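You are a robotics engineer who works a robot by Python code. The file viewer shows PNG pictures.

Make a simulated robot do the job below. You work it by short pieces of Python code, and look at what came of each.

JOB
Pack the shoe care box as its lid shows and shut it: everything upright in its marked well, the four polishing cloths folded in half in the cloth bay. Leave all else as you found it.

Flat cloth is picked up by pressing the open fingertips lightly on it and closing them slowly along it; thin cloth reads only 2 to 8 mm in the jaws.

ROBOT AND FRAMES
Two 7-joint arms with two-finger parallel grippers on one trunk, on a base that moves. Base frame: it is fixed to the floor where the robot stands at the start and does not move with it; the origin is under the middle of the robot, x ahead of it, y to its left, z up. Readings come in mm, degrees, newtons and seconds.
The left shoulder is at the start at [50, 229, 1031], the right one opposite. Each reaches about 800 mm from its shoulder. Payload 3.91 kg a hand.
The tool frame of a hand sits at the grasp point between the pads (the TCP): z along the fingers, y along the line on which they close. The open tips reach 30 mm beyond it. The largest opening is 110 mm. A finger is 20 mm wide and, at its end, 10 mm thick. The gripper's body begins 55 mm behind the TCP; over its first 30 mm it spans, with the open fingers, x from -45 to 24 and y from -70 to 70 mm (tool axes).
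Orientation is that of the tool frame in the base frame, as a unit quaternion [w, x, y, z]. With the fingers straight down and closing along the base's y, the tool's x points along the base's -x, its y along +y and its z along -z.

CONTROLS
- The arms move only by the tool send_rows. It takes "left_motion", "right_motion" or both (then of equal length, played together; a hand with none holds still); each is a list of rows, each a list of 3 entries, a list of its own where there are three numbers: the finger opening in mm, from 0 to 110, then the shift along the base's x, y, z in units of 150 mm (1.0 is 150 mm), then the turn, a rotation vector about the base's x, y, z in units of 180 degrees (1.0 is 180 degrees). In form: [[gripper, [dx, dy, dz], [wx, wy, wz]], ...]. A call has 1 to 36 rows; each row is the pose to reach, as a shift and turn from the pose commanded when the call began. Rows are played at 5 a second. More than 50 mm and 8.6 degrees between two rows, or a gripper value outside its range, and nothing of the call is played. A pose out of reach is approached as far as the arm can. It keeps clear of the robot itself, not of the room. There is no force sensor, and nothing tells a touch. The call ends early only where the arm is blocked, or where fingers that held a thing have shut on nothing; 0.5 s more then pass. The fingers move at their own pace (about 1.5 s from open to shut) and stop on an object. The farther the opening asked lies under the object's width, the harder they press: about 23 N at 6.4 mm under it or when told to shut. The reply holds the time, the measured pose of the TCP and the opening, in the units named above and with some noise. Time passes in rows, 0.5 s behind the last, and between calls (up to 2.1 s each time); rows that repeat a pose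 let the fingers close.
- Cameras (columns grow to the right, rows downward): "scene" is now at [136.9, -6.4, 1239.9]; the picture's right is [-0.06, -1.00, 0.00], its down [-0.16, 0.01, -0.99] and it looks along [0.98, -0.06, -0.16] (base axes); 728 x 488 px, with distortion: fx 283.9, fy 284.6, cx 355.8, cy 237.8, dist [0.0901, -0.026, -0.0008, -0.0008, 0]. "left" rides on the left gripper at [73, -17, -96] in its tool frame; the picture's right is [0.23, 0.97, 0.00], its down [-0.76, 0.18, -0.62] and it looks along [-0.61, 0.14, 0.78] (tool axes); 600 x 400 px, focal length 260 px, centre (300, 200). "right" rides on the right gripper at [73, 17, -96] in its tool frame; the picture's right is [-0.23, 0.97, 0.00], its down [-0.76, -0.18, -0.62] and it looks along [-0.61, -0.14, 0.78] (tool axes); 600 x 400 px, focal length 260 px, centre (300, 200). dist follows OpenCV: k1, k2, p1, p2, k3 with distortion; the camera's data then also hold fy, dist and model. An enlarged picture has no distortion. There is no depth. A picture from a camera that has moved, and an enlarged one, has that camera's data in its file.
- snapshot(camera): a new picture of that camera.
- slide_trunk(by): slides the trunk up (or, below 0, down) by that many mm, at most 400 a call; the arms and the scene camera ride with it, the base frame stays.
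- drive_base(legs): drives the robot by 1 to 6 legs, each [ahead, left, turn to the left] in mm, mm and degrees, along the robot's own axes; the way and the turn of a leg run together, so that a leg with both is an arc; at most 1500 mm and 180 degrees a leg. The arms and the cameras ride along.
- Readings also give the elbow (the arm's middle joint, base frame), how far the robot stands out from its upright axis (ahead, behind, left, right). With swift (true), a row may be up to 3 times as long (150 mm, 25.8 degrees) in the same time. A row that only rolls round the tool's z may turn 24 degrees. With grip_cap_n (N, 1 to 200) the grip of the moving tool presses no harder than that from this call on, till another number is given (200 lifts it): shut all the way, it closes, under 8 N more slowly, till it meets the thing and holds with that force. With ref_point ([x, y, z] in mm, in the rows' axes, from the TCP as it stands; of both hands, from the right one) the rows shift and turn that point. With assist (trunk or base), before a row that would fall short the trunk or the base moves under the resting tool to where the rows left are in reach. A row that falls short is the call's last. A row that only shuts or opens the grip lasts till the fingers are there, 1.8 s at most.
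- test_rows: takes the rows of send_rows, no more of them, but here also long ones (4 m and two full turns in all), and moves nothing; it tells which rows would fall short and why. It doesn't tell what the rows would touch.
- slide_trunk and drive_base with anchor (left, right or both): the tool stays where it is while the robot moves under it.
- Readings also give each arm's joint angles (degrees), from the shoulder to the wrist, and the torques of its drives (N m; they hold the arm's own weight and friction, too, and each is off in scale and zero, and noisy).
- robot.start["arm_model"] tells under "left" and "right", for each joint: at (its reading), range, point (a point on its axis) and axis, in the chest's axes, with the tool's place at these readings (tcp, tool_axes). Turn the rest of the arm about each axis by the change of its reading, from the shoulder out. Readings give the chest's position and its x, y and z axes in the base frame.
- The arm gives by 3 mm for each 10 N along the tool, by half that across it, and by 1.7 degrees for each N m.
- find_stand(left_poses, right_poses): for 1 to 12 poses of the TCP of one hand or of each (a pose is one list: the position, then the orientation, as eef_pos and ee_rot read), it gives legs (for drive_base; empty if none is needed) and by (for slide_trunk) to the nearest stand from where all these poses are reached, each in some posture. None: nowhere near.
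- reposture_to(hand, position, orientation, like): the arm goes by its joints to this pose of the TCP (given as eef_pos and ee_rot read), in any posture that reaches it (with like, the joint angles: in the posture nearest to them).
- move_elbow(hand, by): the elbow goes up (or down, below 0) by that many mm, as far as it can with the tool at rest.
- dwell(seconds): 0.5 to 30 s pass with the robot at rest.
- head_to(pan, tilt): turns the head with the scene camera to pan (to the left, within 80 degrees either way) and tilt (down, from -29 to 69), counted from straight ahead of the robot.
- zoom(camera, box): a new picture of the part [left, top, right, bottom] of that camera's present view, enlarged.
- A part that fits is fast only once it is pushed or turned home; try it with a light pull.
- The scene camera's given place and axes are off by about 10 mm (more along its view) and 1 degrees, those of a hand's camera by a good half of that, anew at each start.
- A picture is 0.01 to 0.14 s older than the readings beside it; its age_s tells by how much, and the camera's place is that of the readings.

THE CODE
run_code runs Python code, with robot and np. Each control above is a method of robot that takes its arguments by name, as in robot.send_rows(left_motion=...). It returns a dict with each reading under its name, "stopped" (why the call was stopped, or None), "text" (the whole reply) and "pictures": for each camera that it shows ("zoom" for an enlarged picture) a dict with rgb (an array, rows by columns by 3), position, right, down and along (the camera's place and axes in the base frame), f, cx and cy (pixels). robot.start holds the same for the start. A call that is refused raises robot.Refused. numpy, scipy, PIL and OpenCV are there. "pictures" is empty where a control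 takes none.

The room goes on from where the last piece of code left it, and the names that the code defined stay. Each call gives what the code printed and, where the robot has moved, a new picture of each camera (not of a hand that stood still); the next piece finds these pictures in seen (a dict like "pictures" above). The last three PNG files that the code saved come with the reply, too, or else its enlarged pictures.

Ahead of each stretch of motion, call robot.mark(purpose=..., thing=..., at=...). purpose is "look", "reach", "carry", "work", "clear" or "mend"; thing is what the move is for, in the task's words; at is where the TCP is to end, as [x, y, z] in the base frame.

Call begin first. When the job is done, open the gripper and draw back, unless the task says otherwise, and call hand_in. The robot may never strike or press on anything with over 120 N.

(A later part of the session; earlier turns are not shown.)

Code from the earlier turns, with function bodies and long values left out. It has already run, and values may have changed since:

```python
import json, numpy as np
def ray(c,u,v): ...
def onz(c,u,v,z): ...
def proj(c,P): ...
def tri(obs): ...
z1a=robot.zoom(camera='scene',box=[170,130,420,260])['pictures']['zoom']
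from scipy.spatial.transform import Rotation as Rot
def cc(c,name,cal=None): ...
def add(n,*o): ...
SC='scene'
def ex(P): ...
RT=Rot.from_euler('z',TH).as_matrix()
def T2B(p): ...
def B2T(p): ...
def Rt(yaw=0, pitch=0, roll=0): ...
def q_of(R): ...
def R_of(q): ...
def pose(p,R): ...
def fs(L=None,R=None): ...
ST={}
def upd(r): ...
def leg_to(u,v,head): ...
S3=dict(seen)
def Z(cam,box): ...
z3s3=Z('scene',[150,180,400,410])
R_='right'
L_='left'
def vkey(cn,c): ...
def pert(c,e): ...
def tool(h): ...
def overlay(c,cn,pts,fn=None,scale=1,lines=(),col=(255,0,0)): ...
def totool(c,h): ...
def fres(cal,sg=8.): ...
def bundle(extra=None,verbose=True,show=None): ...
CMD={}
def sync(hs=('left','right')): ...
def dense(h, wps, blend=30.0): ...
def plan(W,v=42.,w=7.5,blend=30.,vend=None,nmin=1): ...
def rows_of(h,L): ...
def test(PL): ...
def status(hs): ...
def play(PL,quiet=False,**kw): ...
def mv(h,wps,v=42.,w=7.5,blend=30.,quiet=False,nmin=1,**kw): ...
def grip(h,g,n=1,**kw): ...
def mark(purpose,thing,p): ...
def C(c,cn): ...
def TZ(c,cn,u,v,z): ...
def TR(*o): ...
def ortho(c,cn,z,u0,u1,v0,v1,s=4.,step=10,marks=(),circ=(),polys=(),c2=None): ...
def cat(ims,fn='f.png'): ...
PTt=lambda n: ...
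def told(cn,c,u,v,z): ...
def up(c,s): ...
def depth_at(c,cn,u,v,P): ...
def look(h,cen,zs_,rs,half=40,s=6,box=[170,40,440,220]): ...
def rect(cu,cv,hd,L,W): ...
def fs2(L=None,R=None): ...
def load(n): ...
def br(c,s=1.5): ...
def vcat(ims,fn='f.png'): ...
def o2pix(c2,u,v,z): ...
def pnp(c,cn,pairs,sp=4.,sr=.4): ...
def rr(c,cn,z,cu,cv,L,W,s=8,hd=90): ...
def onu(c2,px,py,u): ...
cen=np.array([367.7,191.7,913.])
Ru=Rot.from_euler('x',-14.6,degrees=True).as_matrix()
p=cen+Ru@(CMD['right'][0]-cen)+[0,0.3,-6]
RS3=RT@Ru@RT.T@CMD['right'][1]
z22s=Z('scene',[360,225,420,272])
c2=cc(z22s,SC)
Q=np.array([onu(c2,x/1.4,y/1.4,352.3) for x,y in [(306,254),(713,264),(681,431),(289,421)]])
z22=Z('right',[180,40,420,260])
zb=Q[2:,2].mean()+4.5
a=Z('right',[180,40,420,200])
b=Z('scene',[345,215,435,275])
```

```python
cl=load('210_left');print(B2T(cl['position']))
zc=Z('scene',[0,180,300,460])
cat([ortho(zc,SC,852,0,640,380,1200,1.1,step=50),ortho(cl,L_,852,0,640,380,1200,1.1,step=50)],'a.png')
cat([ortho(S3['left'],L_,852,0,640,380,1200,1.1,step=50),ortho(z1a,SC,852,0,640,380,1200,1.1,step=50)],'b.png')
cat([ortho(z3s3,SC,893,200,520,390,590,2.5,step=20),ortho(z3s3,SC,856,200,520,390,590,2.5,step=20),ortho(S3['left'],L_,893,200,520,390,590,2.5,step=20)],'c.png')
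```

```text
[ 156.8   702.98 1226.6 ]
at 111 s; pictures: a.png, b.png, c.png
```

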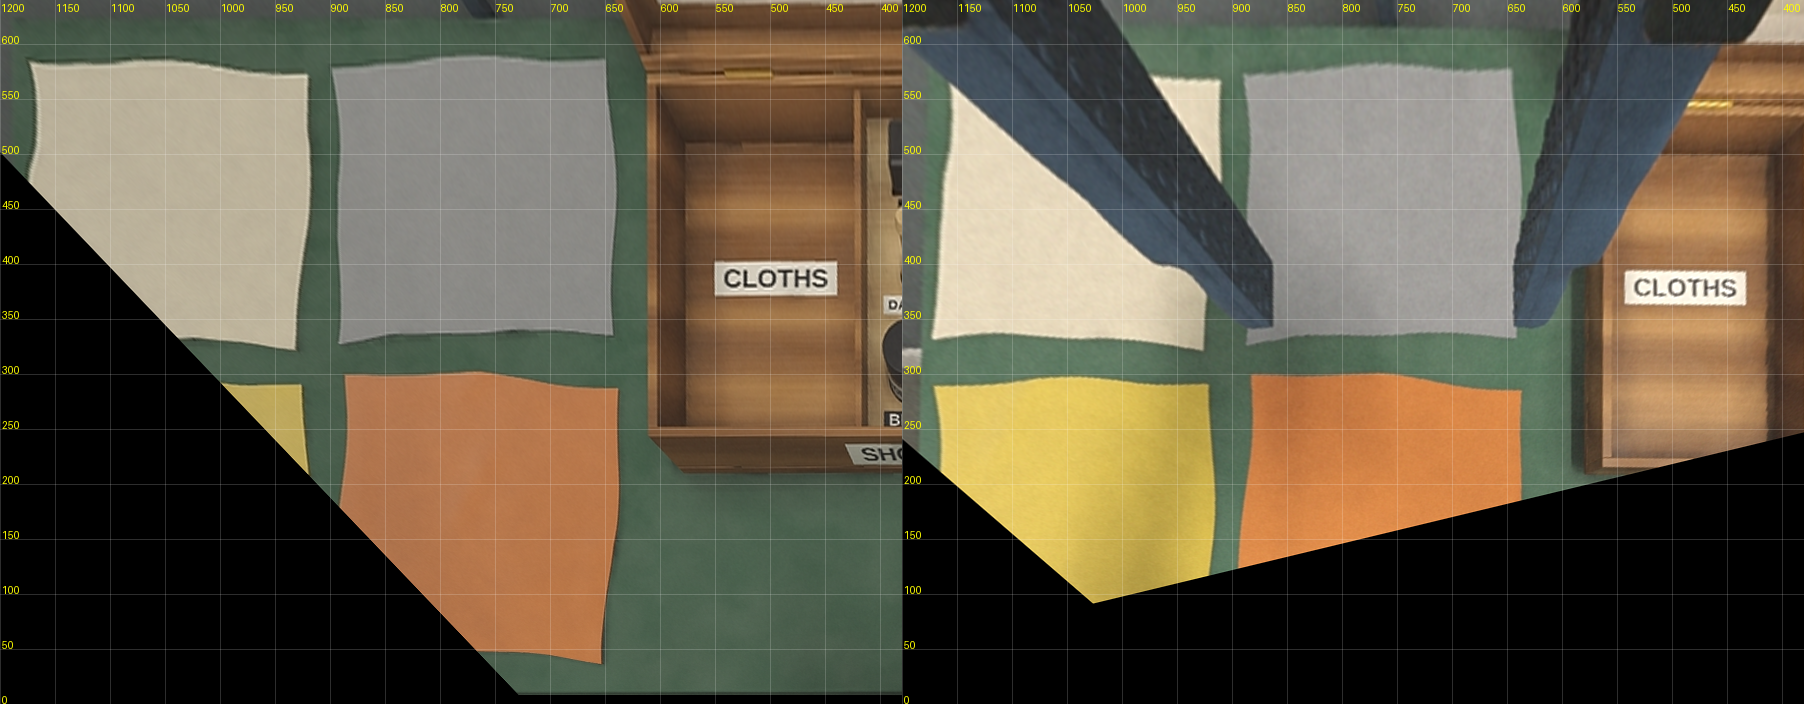

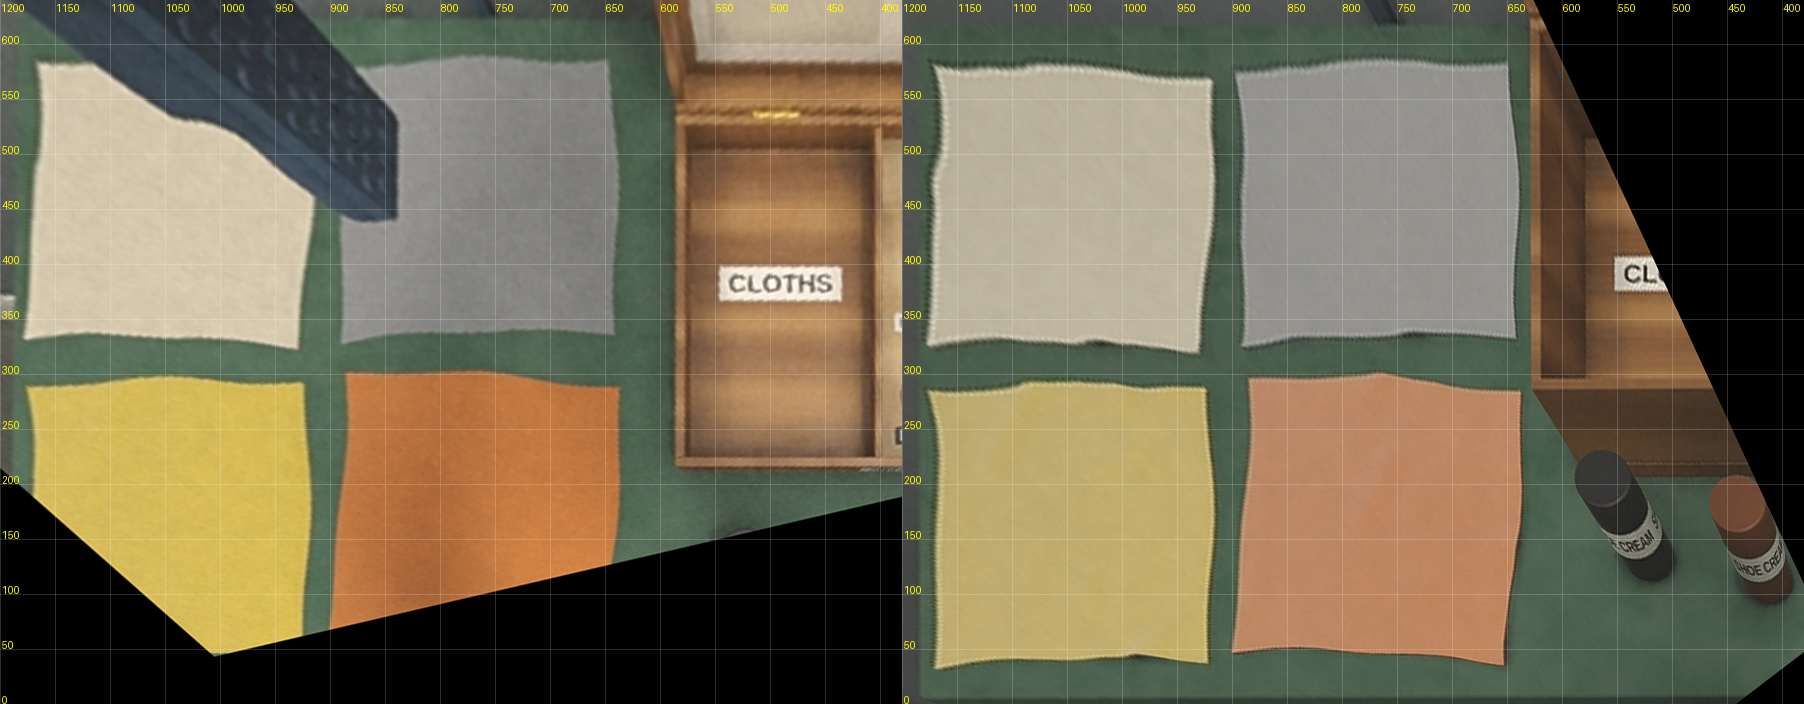

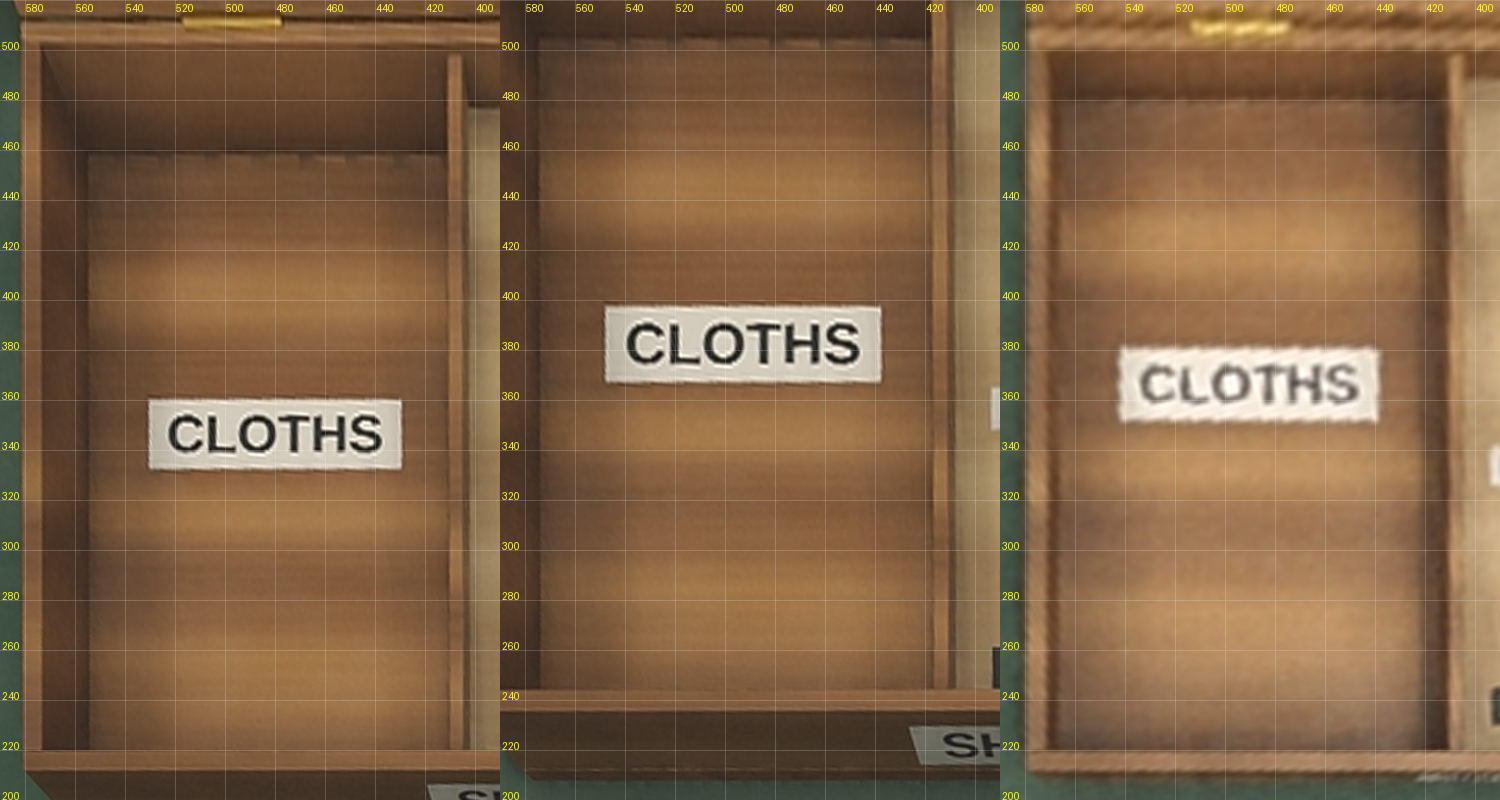

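```python
def RF(x,y,z,yaw=0,pitch=0,roll=0):
    cp=B2T(ST['chest position']);ax=RT.T@np.array(ST['chest axes'][0]);h=np.degrees(np.arctan2(ax[1],ax[0]))
    d=Rot.from_euler('z',h,degrees=True).apply([x,y,0]);return np.array([cp[0]+d[0],cp[1]+d[1],z]),Rt(yaw+h,pitch,roll)
mark('clear','suede block',[367,200,985])
grip('right',40,quiet=True)
pR,RR=RF(293,5,1030,-90);pL,RL=RF(293,193,1030,-90);pL0,RL0=CMD['left'][:2]
PL=plan({'right':[([367,200,985],None,None),([300,300,1030],Rt(-195),50),([170,420,1030],Rt(-118),None),(pR,RR,None)],
         'left':[(pL0*.9+pL*.1,None,None),(pL0*.6+pL*.4,RF(0,0,0,-30)[1],None),(pL0*.3+pL*.7,RF(0,0,0,-60)[1],50),(pL,RL,None)]},w=8)
print(pR,pL,len(PL['left']),test(PL))
```

```text
[ -31.14  479.92 1030.  ] [-175.59  600.24 1030.  ] 33 right hand would fall short: row 26 (row 26: joint 3, 7 at its end (1 is at the shoulder); short by 11.0 mm and 192.0 degrees; another posture of the arm reaches the last pose; with assist the robot looks for a place from which the rows are in reach)
at 112 s; pictures: scene, right
```

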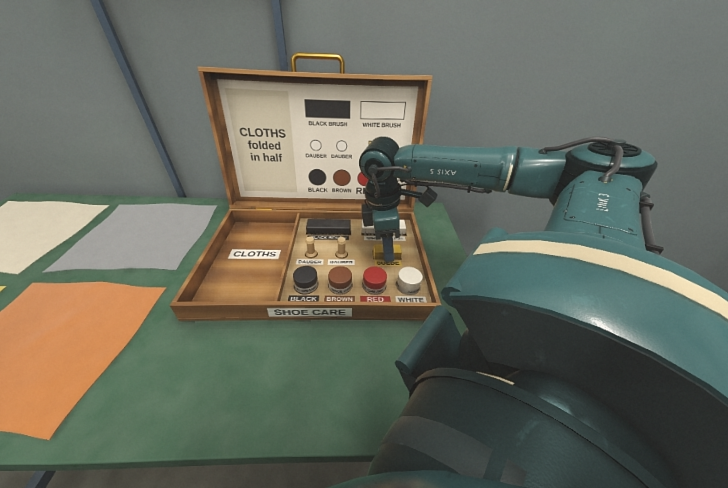

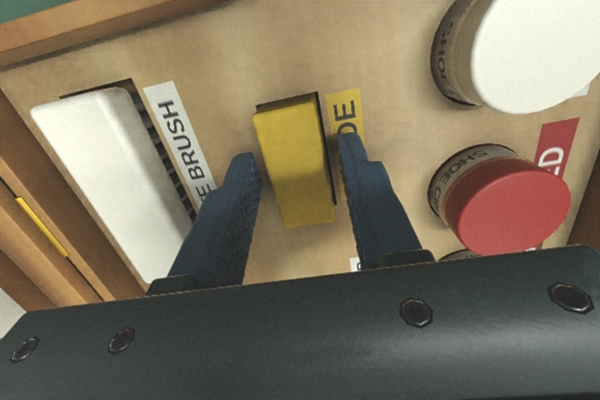

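```python
def rows_of(h,L):
    p0,R0,_=CMD[h];out=[];prev=np.zeros(3)
    for p,R,g in L:
        rv=Rot.from_matrix(R@R0.T).as_rotvec();n=np.linalg.norm(rv)
        if n>1.5:
            alt=rv-2*np.pi*rv/n
            if np.linalg.norm(alt-prev)<np.linalg.norm(rv-prev): rv=alt
        prev=rv;out.append([round(float(g),1),[float(a) for a in RT@(p-p0)/150],[float(a) for a in rv/np.pi]])
    return out
print(test(PL))
rw=np.array([r[2] for r in rows_of('right',PL['right'])]);print(np.linalg.norm(np.diff(rw,axis=0),axis=1)*180)
```

```text
every row is in reach
[0.   2.44 7.87 7.87 7.87 7.87 7.87 7.87 7.87 7.87 7.87 7.86 7.88 7.88 7.88 7.88 7.88 7.88 7.88 7.89 7.89 7.89 7.89 7.9  7.9  7.91 7.91 7.92 7.93 7.94 5.97
 1.99]
at 112 s; pictures: scene
```

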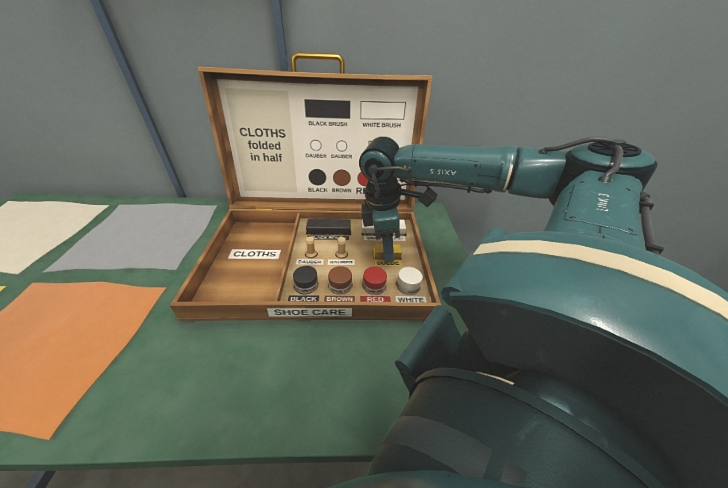

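```python
mark('reach','orange cloth',[168,675,882])
r=play(PL)
lg=leg_to(-128,670,0);print(lg)
r=upd(robot.drive_base(legs=[lg]));print(r['stopped']);sync();status(['left','right'])
print(B2T(ST['chest position']),ST['robot x, y, heading'])
r=upd(robot.head_to(pan=0,tilt=48))
```

```text
right at [ -31.96  479.93 1030.5 ] err [-0.82  0.01  0.5 ] ang 0.3 open 49.2 elbow [ 228.  331. 1211.] J [105.0, 15.0, -85.3, 117.6, -73.0, 91.0, 13.3]
left at [-175.26  599.76 1030.5 ] err [ 0.33 -0.48  0.5 ] ang 0.2 open 50.4 elbow [-449.  723. 1212.] J [117.6, 58.0, -97.8, 136.9, 111.3, -90.4, -11.9]
[267.9080926411792, 352.9046551358088, -50.4]
None
left at [ 167.32  864.26 1030.3 ] err [0. 0. 0.] ang 0.0 open 50.4 elbow [  88. 1154. 1212.] J [117.6, 58.0, -97.9, 136.8, 111.3, -90.4, -11.8]
right at [ 166.74  677.14 1030.4 ] err [0. 0. 0.] ang 0.0 open 49.2 elbow [ 217.  381. 1211.] J [105.0, 15.1, -85.3, 117.7, -73.0, 91.0, 13.4]
[-125.88  672.83 1130.3 ] [483.1, 420.4, -14.5]
at 124 s; pictures: scene, right, left
```

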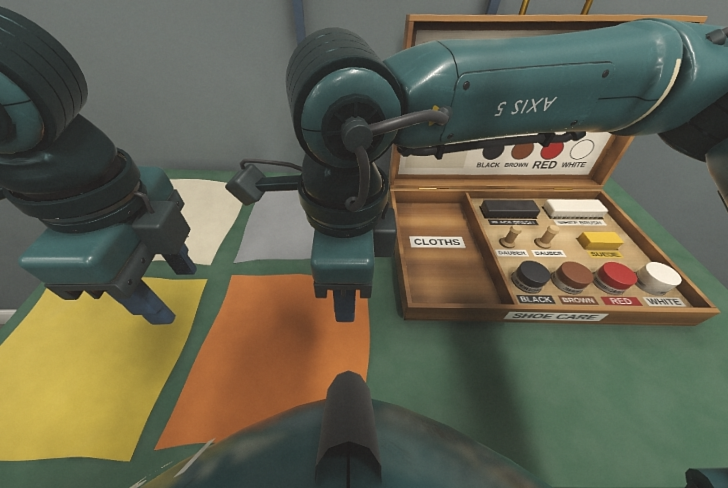

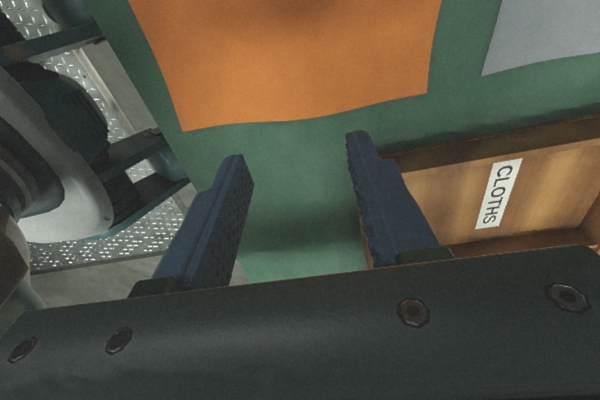

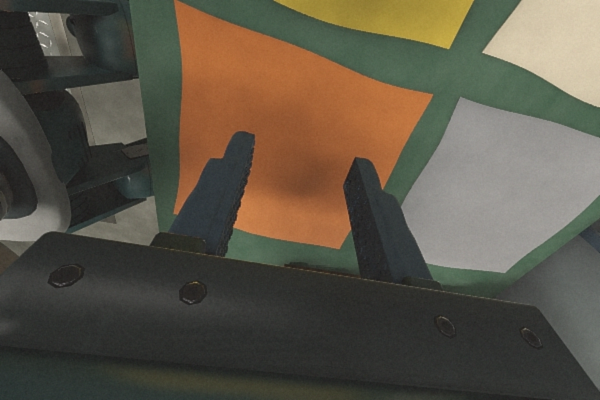

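```python
S30=dict(seen)
cat([ortho(S30['left'],L_,852,20,320,620,920,2,step=20,c2=cc(S30['left'],L_)),ortho(S30['right'],R_,854,20,320,620,920,2,step=20,c2=cc(S30['right'],R_)),ortho(S30['scene'],SC,852,20,320,620,920,2,step=20)])
for nm,c,cn,z,pts in(('L',S30['left'],L_,852,[(175,-1),(433,95),(340,249),(173,213)]),('R',S30['right'],R_,854,[(183,132),(427,93)]),('S',S30['scene'],SC,852,[(155,451),(232,275)])):
    print(nm,[told(cn,c,*p,z) for p in pts])
```

```text
L [array([ 49.38, 903.57, 852.  ]), array([296.1 , 885.64, 852.  ]), array([282.73, 643.05, 852.  ]), array([ 33.02, 656.87, 852.  ])]
R [array([ 32.38, 654.55, 854.  ]), array([282.74, 641.29, 854.  ])]
S [array([ 47.95, 900.38, 852.  ]), array([299.05, 886.39, 852.  ])]
at 124 s; pictures: f.png
```

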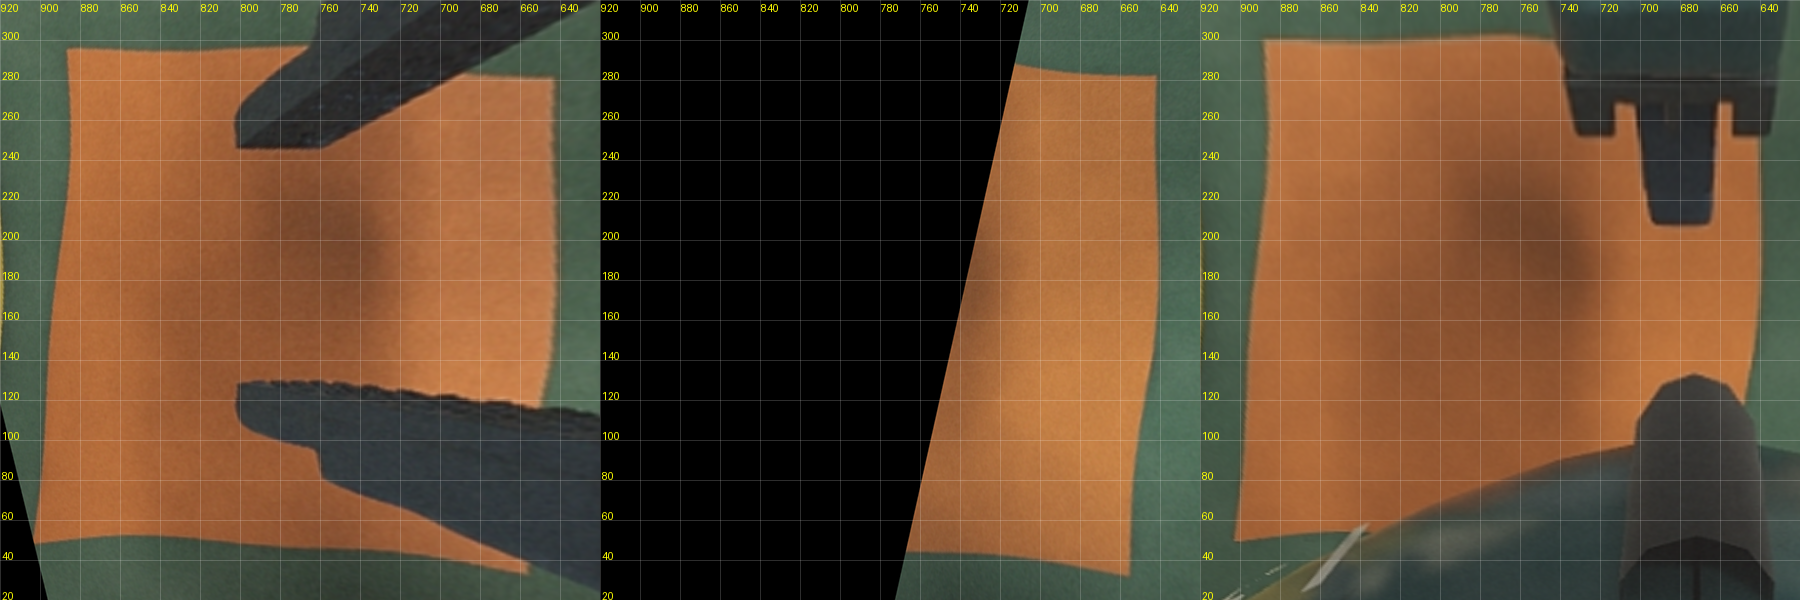

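```python
print('box FL top now',TZ(S30['scene'],SC,405,306,893),'known',PTt('bFLt'))
def two(s,D,g,off=None,pit=(0,0)):
    # s=(u,v,z,psi,roll) of the ridge centre at TCP height
    d=np.array([np.cos(np.radians(s[3])),np.sin(np.radians(s[3])),0])*D/2;c=np.array(s[:3],float);off=off or {'left':0,'right':0}
    return {'left':(c-d+off['left'],Rt(s[3],pit[0],s[4]),g),'right':(c+d+off['right'],Rt(s[3],pit[1],s[4]),g)}
def path2(states,D,g,off=None,v=35.,w=7.,sm=25,pit=(0,0)):
    S=np.array(states,float);seg=np.maximum((np.linalg.norm(np.diff(S[:,:3],axis=0),axis=1)+np.abs(np.diff(S[:,3]))*np.pi/180*D/2*.6)/v,np.hypot(np.diff(S[:,3]),np.diff(S[:,4]))/w)
    s=np.r_[0,np.cumsum(seg)];t=np.linspace(0,s[-1],2000);X=np.array([np.interp(t,s,S[:,k]) for k in range(5)]).T
    m=int(sm/v/s[-1]*2000/2)
    if m>0:
        m=min(m,900);Xp=np.r_[2*X[0]-X[m:0:-1],X,2*X[-1]-X[-2:-m-2:-1]];X=np.array([np.convolve(Xp[:,k],np.ones(2*m+1)/(2*m+1),'valid') for k in range(5)]).T
    ra=min(2.,s[-1]);N=int(np.ceil(s[-1]+ra));k=np.arange(N)+.5;sp=np.minimum(1,np.minimum(k/max(ra,.6),(N-k)/max(ra,.6)));ss=np.cumsum(sp)/sp.sum()*s[-1]
    Y=np.array([np.interp(ss,t,X[:,k]) for k in range(5)]).T;P=[two(y,D,g,off,pit) for y in Y]
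    return {h:[p[h] for p in P] for h in('left','right')}
def join(*PLs): return {h:sum([P[h] for P in PLs],[]) for h in PLs[0]}
def testlong(PL):
    n=len(PL['left']);idx=np.unique(np.linspace(0,n-1,min(n,36)).round().astype(int));return test({h:[L[i] for i in idx] for h,L in PL.items()})
s0=(167,770.3,882,-94.2,0);D=189
T=two(s0,D,50);P0=plan({h:[T[h]] for h in T})
for roll in(-15,-25,-35):
  for zt in (1050,):
    P1=path2([s0,(167,770,zt,-94.2,0),(361,560,zt,0,roll),(361,440,zt-10,0,roll),(361,440,990,0,roll),(361,545,900,0,roll)],D,0)
    print(roll,len(P1['left']),testlong(join(P0,P1)))
```

```text
box FL top now [213.3 584.9 893. ] known [211.56 579.94 892.43]
-15 30 every row is in reach
-25 30 every row is in reach
-35 30 every row is in reach
at 124 s; pictures: scene
```

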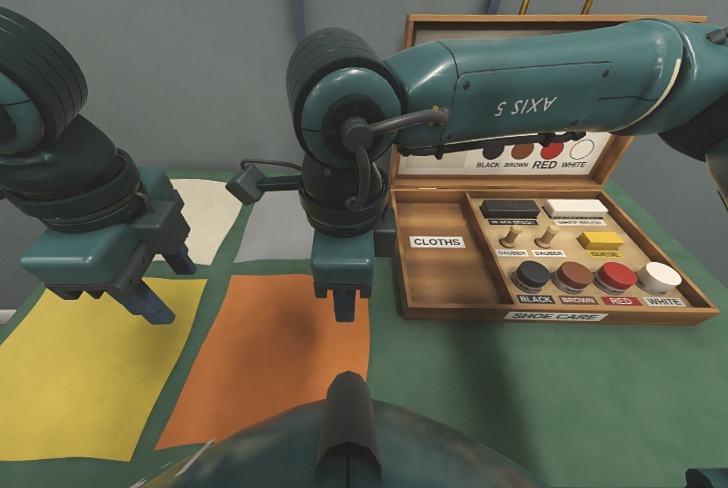

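```python
mark('reach','orange cloth',T['right'][0])
W={}
for h,z in(('left',881.5),('right',883)):
    p,R,_=T[h];W[h]=[([p[0],p[1],905],R,50),([p[0],p[1],z],R,50)]
PLd=plan({h:W[h][:1] for h in W})
for h in W:
    p0=np.array(W[h][0][0]);p1=np.array(W[h][1][0]);PLd[h]=PLd[h][:-1]+[(p0+(p1-p0)*f,W[h][0][1],50) for f in(0.1,.55,.85,1)]
r=play(PLd)
a=Z('scene',[130,270,420,470]);up(a,1.3).save('a.png')
```

```text
left at [174.38 864.94 881.1 ] err [ 0.46  0.39 -0.4 ] ang 0.1 open 50.4 elbow [ 113. 1149. 1148.] J [98.1, 56.2, -112.9, 137.4, 81.1, -76.0, -12.6]
right at [160.34 676.32 882.7 ] err [ 0.26  0.27 -0.3 ] ang 0.2 open 49.2 elbow [ 229.  389. 1130.] J [91.0, 13.6, -102.1, 120.7, -95.1, 79.3, 21.6]
at 126 s; pictures: scene, right, left, a.png
```

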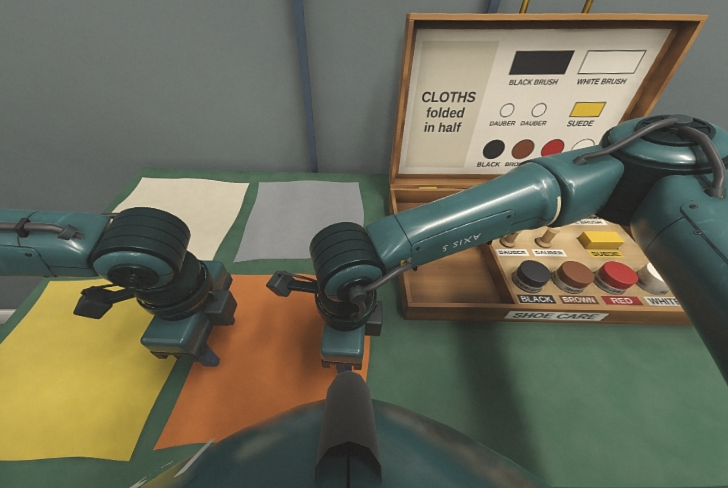

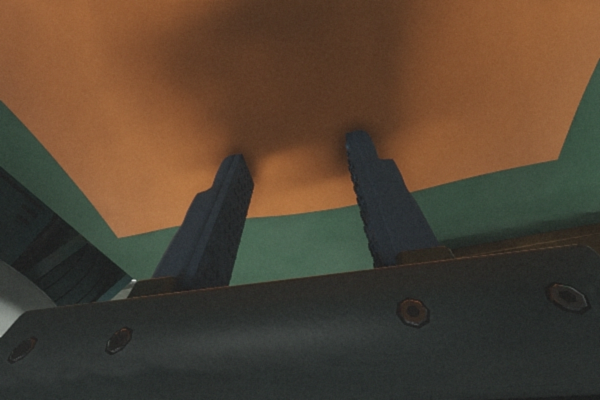

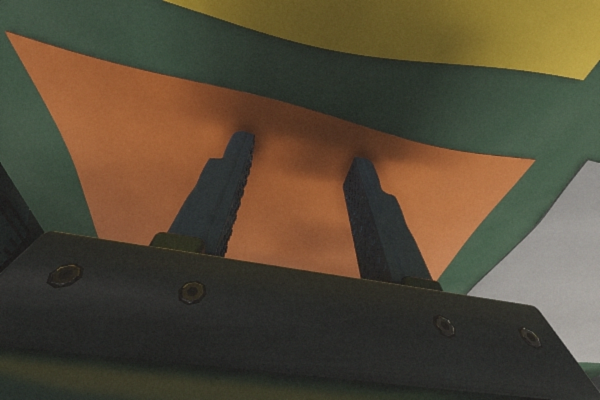

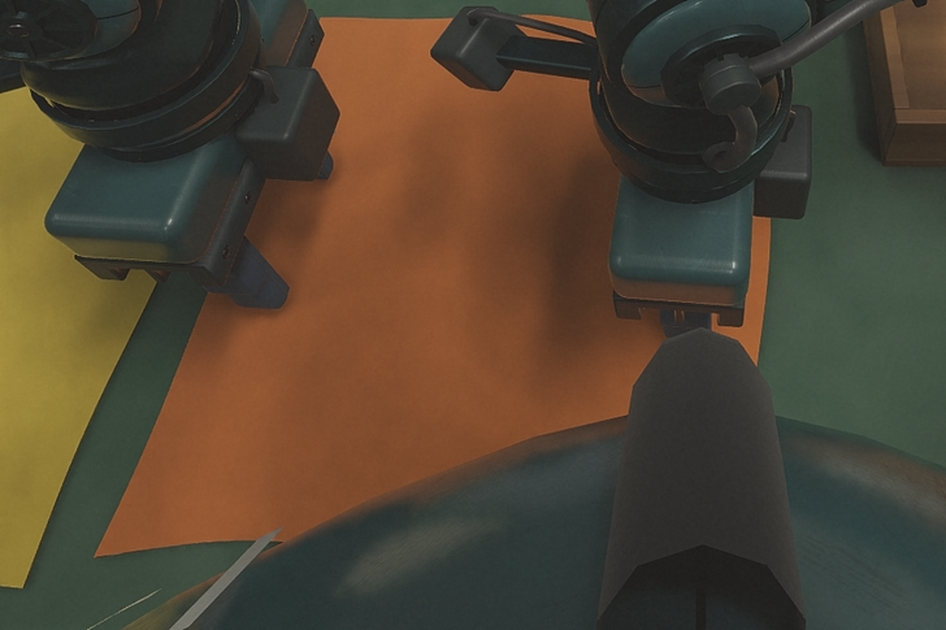

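```python
S31=dict(seen)
def TRt(cn,*o):
    P,e=tri([(cc(c,cn),u,v) for c,u,v in o]);return B2T(P),e
print(TRt(L_,(S30['left'],175,-1),(S31['left'],6,32)),TRt(L_,(S30['left'],433,95),(S31['left'],535,160)))
print(TRt(R_,(S30['right'],183,132),(S31['right'],118,238)),TRt(R_,(S30['right'],427,93),(S31['right'],557,160)))
for z in(846,849,852):
    for h,pp in(('left',[(6,32),(535,160)]),('right',[(118,238),(557,160)])):
        a,b=[told(h,S31[h],*p,z) for p in pp];print(z,h,(a+b)/2,np.linalg.norm(a-b))
```

```text
(array([ 49.58, 903.46, 852.42]), [0.2, 0.2]) (array([298.76, 884.7 , 847.01]), [0.1, 0.1])
(array([ 31.98, 654.04, 853.11]), [0.2, 0.2]) (array([283.74, 640.59, 851.73]), [0.2, 0.2])
846 left [171.66 892.94 846.  ] 256.9027380478386
846 right [155.8  642.21 846.  ] 266.57222137630384
849 left [171.47 893.92 849.  ] 250.78309859505885
849 right [156.47 644.61 849.  ] 259.9518651747517
852 left [171.27 894.91 852.  ] 244.66345914227892
852 right [157.14 647.   852.  ] 253.33150897319965
at 126 s; pictures: none, as the robot has not moved
```

```python
pl=CMD['left'][0].copy();pr=CMD['right'][0].copy();pl[0]-=1.5;pl[2]=877;pr[2]=879.3
r=play({'left':[(pl,CMD['left'][1],50)]*2,'right':[(pr,CMD['right'][1],50)]*2})
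```

```text
left at [173.53 865.03 878.4 ] err [1.11 0.48 1.4 ] ang 0.2 open 50.1 elbow [ 113. 1149. 1146.] J [97.7, 56.1, -113.1, 137.4, 80.5, -75.8, -12.4]
right at [160.32 676.42 882.3 ] err [0.24 0.37 3.  ] ang 0.4 open 49.2 elbow [ 229.  389. 1129.] J [90.9, 13.6, -102.1, 120.6, -95.1, 79.2, 21.3]
at 126 s; pictures: scene
```

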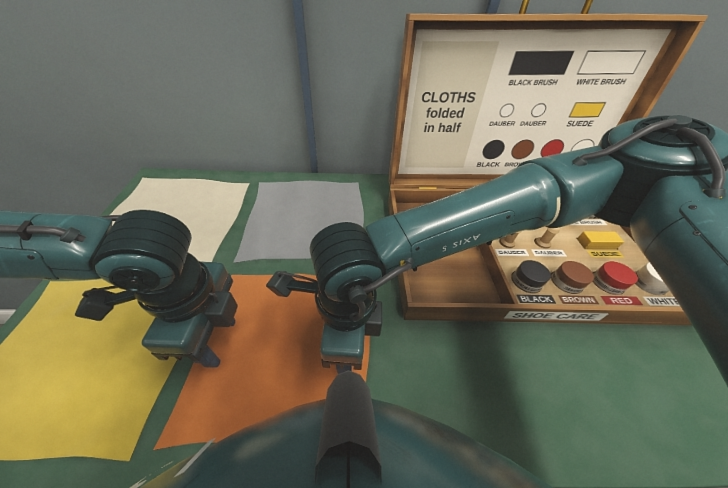

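```python
pl[2]=876.6;pr[2]=880.0
mark('work','pinch the orange cloth along its middle',pr)
def closeslow(pl,pr,gs=(45,40,35,30,25,20,14,0)):
    return play({'left':[(pl,CMD['left'][1],g) for g in gs],'right':[(pr,CMD['right'][1],g) for g in gs]})
r=closeslow(pl,pr)
a=Z('scene',[130,270,420,470]);up(a,1.3).save('a.png')
```

```text
STOPPED stopped in row 5 (right hand): the held thing left the tool; the commanded pose is now the measured one
time: 129.0
left_eef_pos: [823.0, 535.1, 878.6]
left_ee_rot: [-0.002, 0.813, 0.582, -0.001]
left_opening: 23.4
left_joint angles: [97.7, 56.1, -112.9, 137.4, 80.9, -75.8, -12.7]
left_joint torques: [9.01, -0.13, 5.5, 0.3, -0.21, 0.19, 0.05]
left_elbow: [835.0, 824.9, 1146.0]
right_eef_pos: [762.7, 356.8, 882.4]
right_ee_rot: [-0.003, 0.812, 0.583, -0.001]
right_opening: 25.5
right_joint angles: [90.8, 13.6, -101.9, 120.7, -95.0, 79.2, 21.5]
right_joint torques: [9.6, -0.13, 4.79, 1.3, 0.03, -0.03, 0.01]
right_elbow: [759.0, 61.1, 1129.0]
left joints allow a turn about the tool's z of: [160.0, -180.0]
right joints allow a turn about the tool's z of: [150.0, -190.0]
trunk travel left (down, up): [-349.0, 154.0]
robot x, y, heading: [483.4, 420.5, -14.6]
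stands out: [410.0, 300.0, 540.0, 340.0]
chest position: [485.7, 423.7, 1128.6]
chest axes: [[0.9679, -0.2514, 0.0002], [0.2514, 0.9679, 0.0], [-0.0002, 0.0001, 1.0]]
head pan, tilt: [0.0, 48.1]
stopped in row 5 (right hand): the held thing left the tool; the commanded pose is now the measured one
left at [173.36 864.88 878.6 ] err [0.94 0.34 2.  ] ang 0.3 open 23.4 elbow [ 113. 1149. 1146.] J [97.7, 56.1, -112.9, 137.4, 80.9, -75.8, -12.7]
right at [159.29 677.19 882.4 ] err [-0.78  1.14  2.4 ] ang 0.4 open 25.5 elbow [ 229.  390. 1129.] J [90.8, 13.6, -101.9, 120.7, -95.0, 79.2, 21.5]
Traceback (most recent call last):
  File "code69", line 6, in <module>
    r=closeslow(pl,pr)
  File "code69", line 5, in closeslow
    return play({'left':[(pl,CMD['left'][1],g) for g in gs],'right':[(pr,CMD['right'][1],g) for g in gs]})
  File "code16", line 55, in play
    print('STOPPED',r['stopped']);print(r['text']);status(PL);sync(list(PL));raise RuntimeError('stopped')
                                                                             ^^^^^^^^^^^^^^^^^^^^^^^^^^^^^
RuntimeError: stopped
at 129 s; pictures: scene, right, left
```

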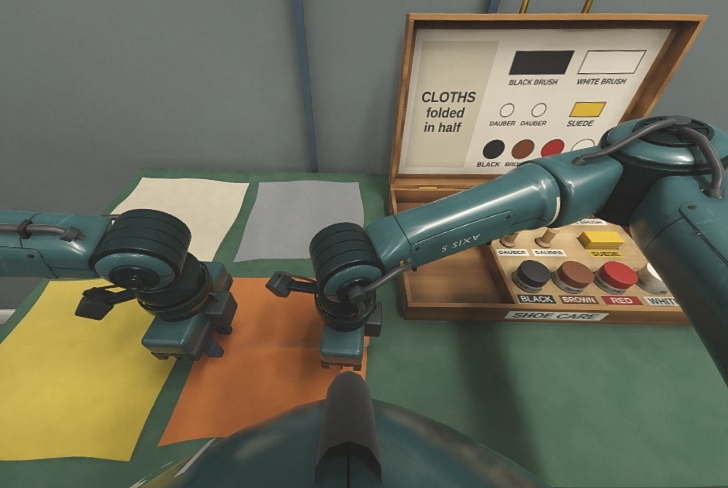

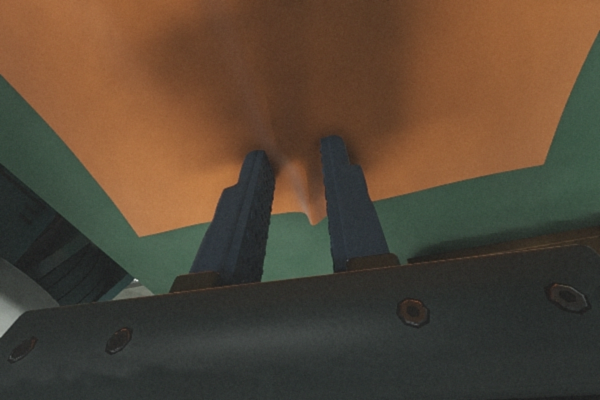

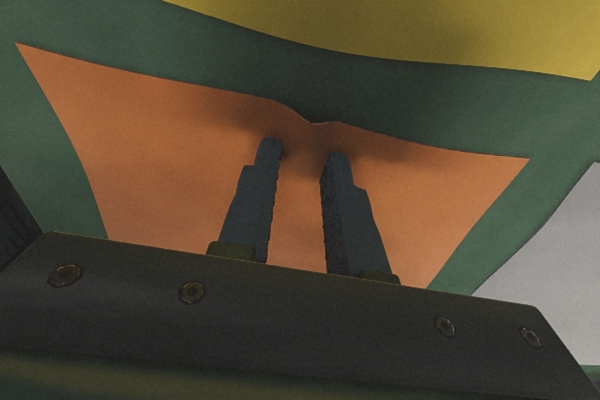

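```python
pl=CMD['left'][0]+[0,0,-1.8];pr=CMD['right'][0]+[0,0,-1.8]
CMD['left'][2]=25;CMD['right'][2]=25
r=closeslow(pl,pr,(25,17,0,0))
a=Z('scene',[130,270,420,470]);up(a,1.3).save('a.png')
```

```text
left at [174.04 863.82 878.5 ] err [ 0.69 -1.06  1.7 ] ang 0.4 open 6.0 elbow [ 113. 1149. 1146.] J [97.5, 56.1, -112.8, 137.4, 80.5, -75.6, -12.5]
right at [159.07 677.65 882.4 ] err [-0.22  0.46  1.8 ] ang 0.3 open 6.9 elbow [ 230.  389. 1129.] J [90.8, 13.6, -101.9, 120.8, -95.2, 79.0, 21.4]
at 135 s; pictures: scene, right, left, a.png
```

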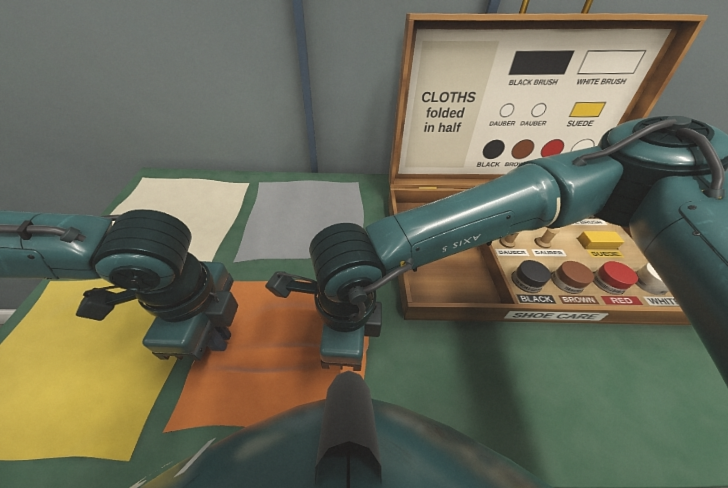

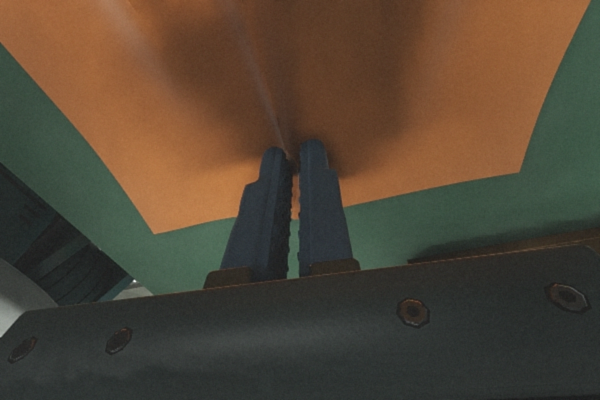

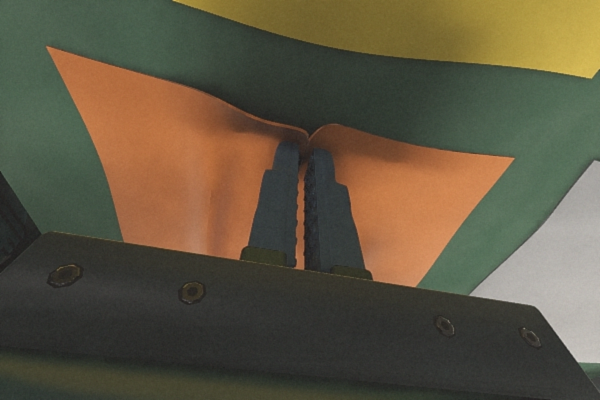

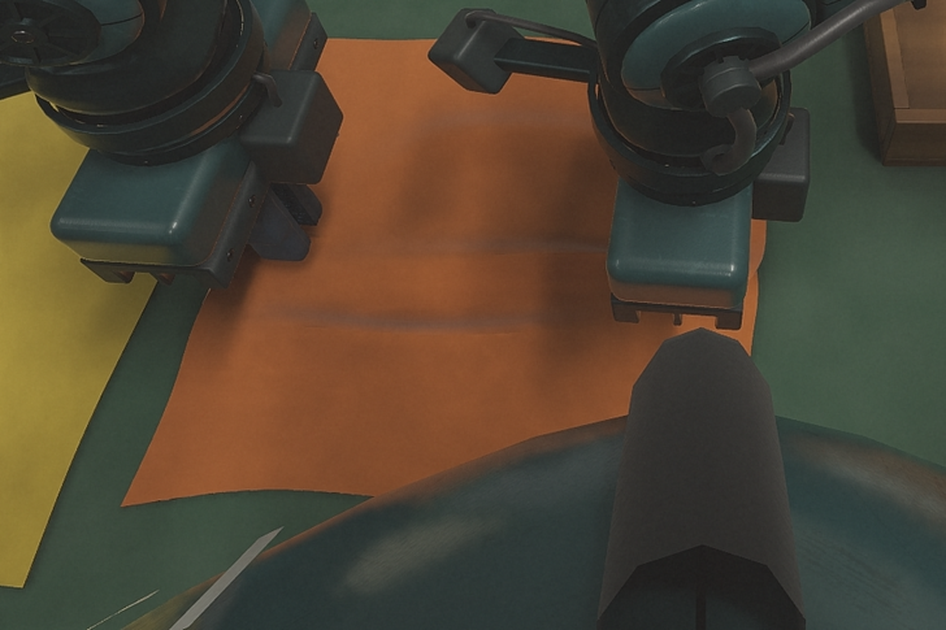

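```python
def ridge():
    a=B2T(tool('left')[0]);b=B2T(tool('right')[0]);d=b-a;c=(a+b)/2
    return [c[0],c[1],c[2],np.degrees(np.arctan2(d[1],d[0])),0.],np.linalg.norm(d[:2]),{'left':np.array([0,0,a[2]-c[2]]),'right':np.array([0,0,b[2]-c[2]])}
s0,D,off=ridge();print(s0,D,off)
mark('carry','orange cloth',[455,545,900])
s1=list(s0);s1[2]=1030
r=play(path2([s0,s1],D,0,off,v=22))
a=Z('scene',[60,230,420,470]);up(a,1.3).save('a.png')
```

```text
[np.float64(166.55861643846765), np.float64(770.7355170809916), np.float64(880.45), np.float64(-94.5976051701367), 0.0] 186.77312440498503 {'left': array([ 0.  ,  0.  , -1.95]), 'right': array([0.  , 0.  , 1.95])}
left at [ 173.76  863.33 1027.7 ] err [-0.29 -0.49 -0.35] ang 0.3 open 2.4 elbow [  91. 1152. 1207.] J [116.1, 57.5, -97.1, 135.7, 110.6, -90.6, -17.2]
right at [ 158.52  677.4  1032.3 ] err [-0.56 -0.25  0.35] ang 0.4 open 2.4 elbow [ 218.  384. 1208.] J [104.7, 14.6, -83.9, 119.0, -72.9, 91.8, 19.6]
at 138 s; pictures: scene, right, left, a.png
```

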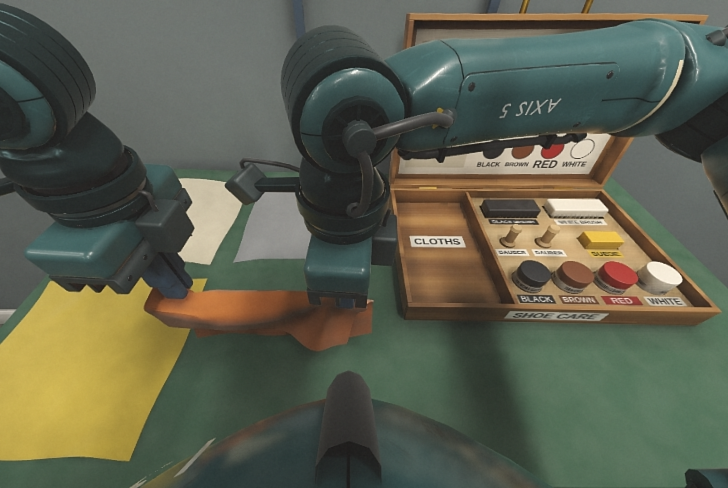

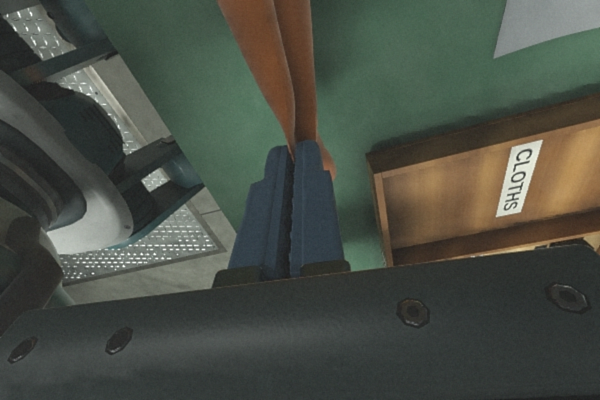

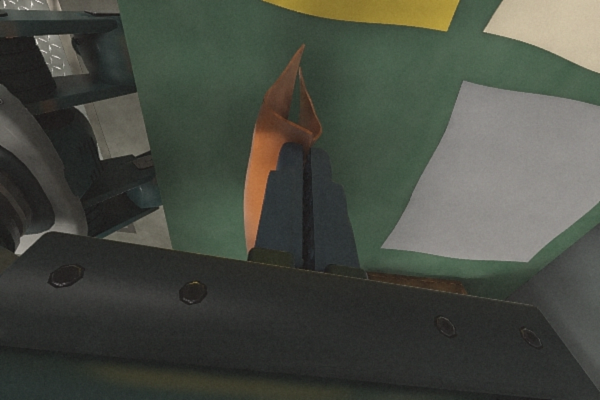

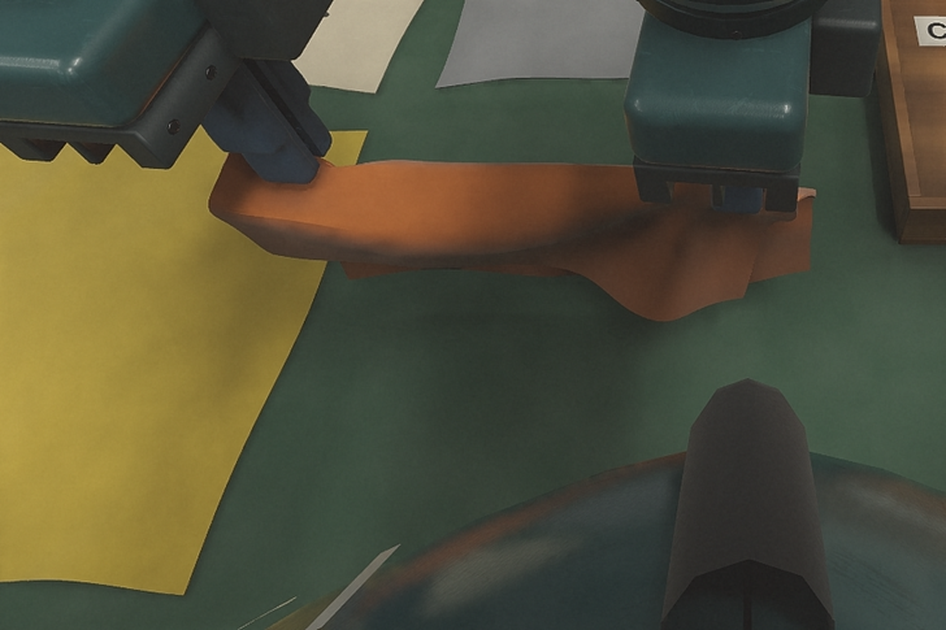

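```python
a=Z('left',[190,20,400,200]);b=Z('right',[190,0,400,200]);up(a,1.5).save('a.png');up(b,1.5).save('b.png')
```

```text
at 139 s; pictures: a.png, b.png
```

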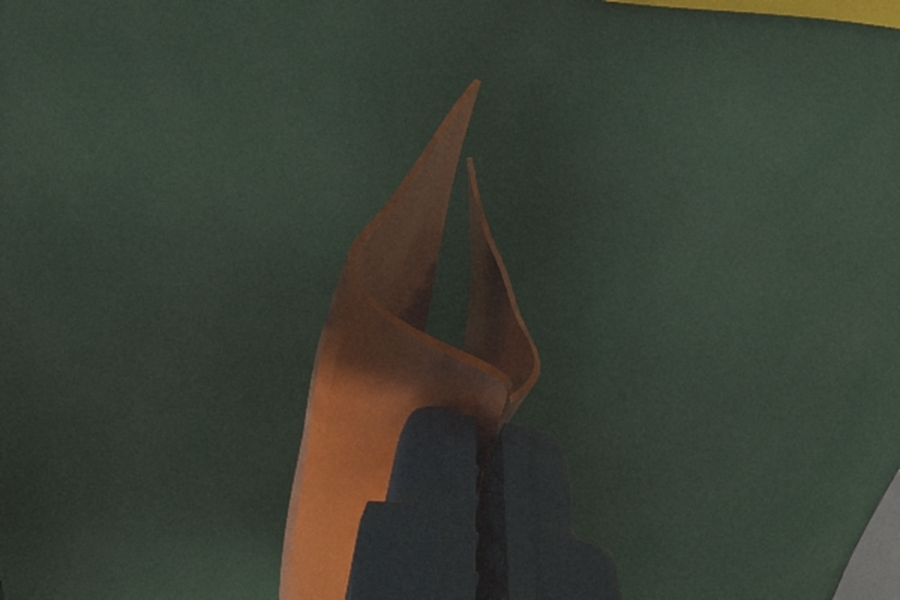

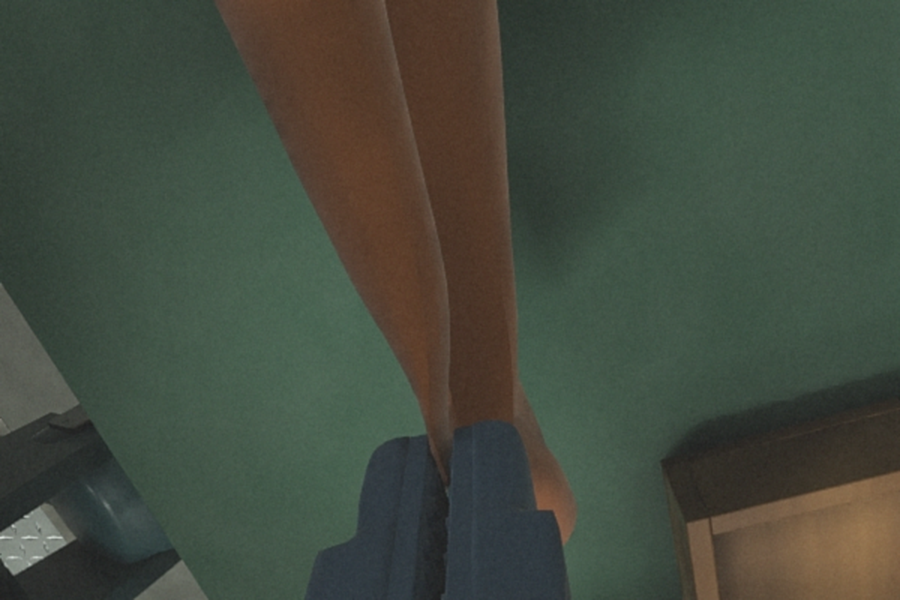

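```python
s2=[361,452,1045,0,-20]
PL=path2([s1,[215,740,1062,-80,0],[361,520,1066,0,-20],s2],D,0,off,v=32,w=6.5);print(len(PL['left']),test(PL))
r=play(PL)
a=Z('scene',[330,130,620,330]);up(a,1.3).save('a.png')
```

```text
20 every row is in reach
left at [ 267.56  452.14 1042.7 ] err [-0.05  0.14 -0.35] ang 0.2 open 2.4 elbow [ 193.  807. 1254.] J [115.7, -14.1, -103.0, 69.7, 124.7, -62.3, 77.4]
right at [ 454.39  451.9  1046.4 ] err [ 0.01 -0.1  -0.55] ang 0.4 open 2.4 elbow [ 205.  348. 1221.] J [109.3, 21.2, -107.9, 62.1, -85.6, 101.3, -143.8]
at 144 s; pictures: scene, right, left, a.png
```

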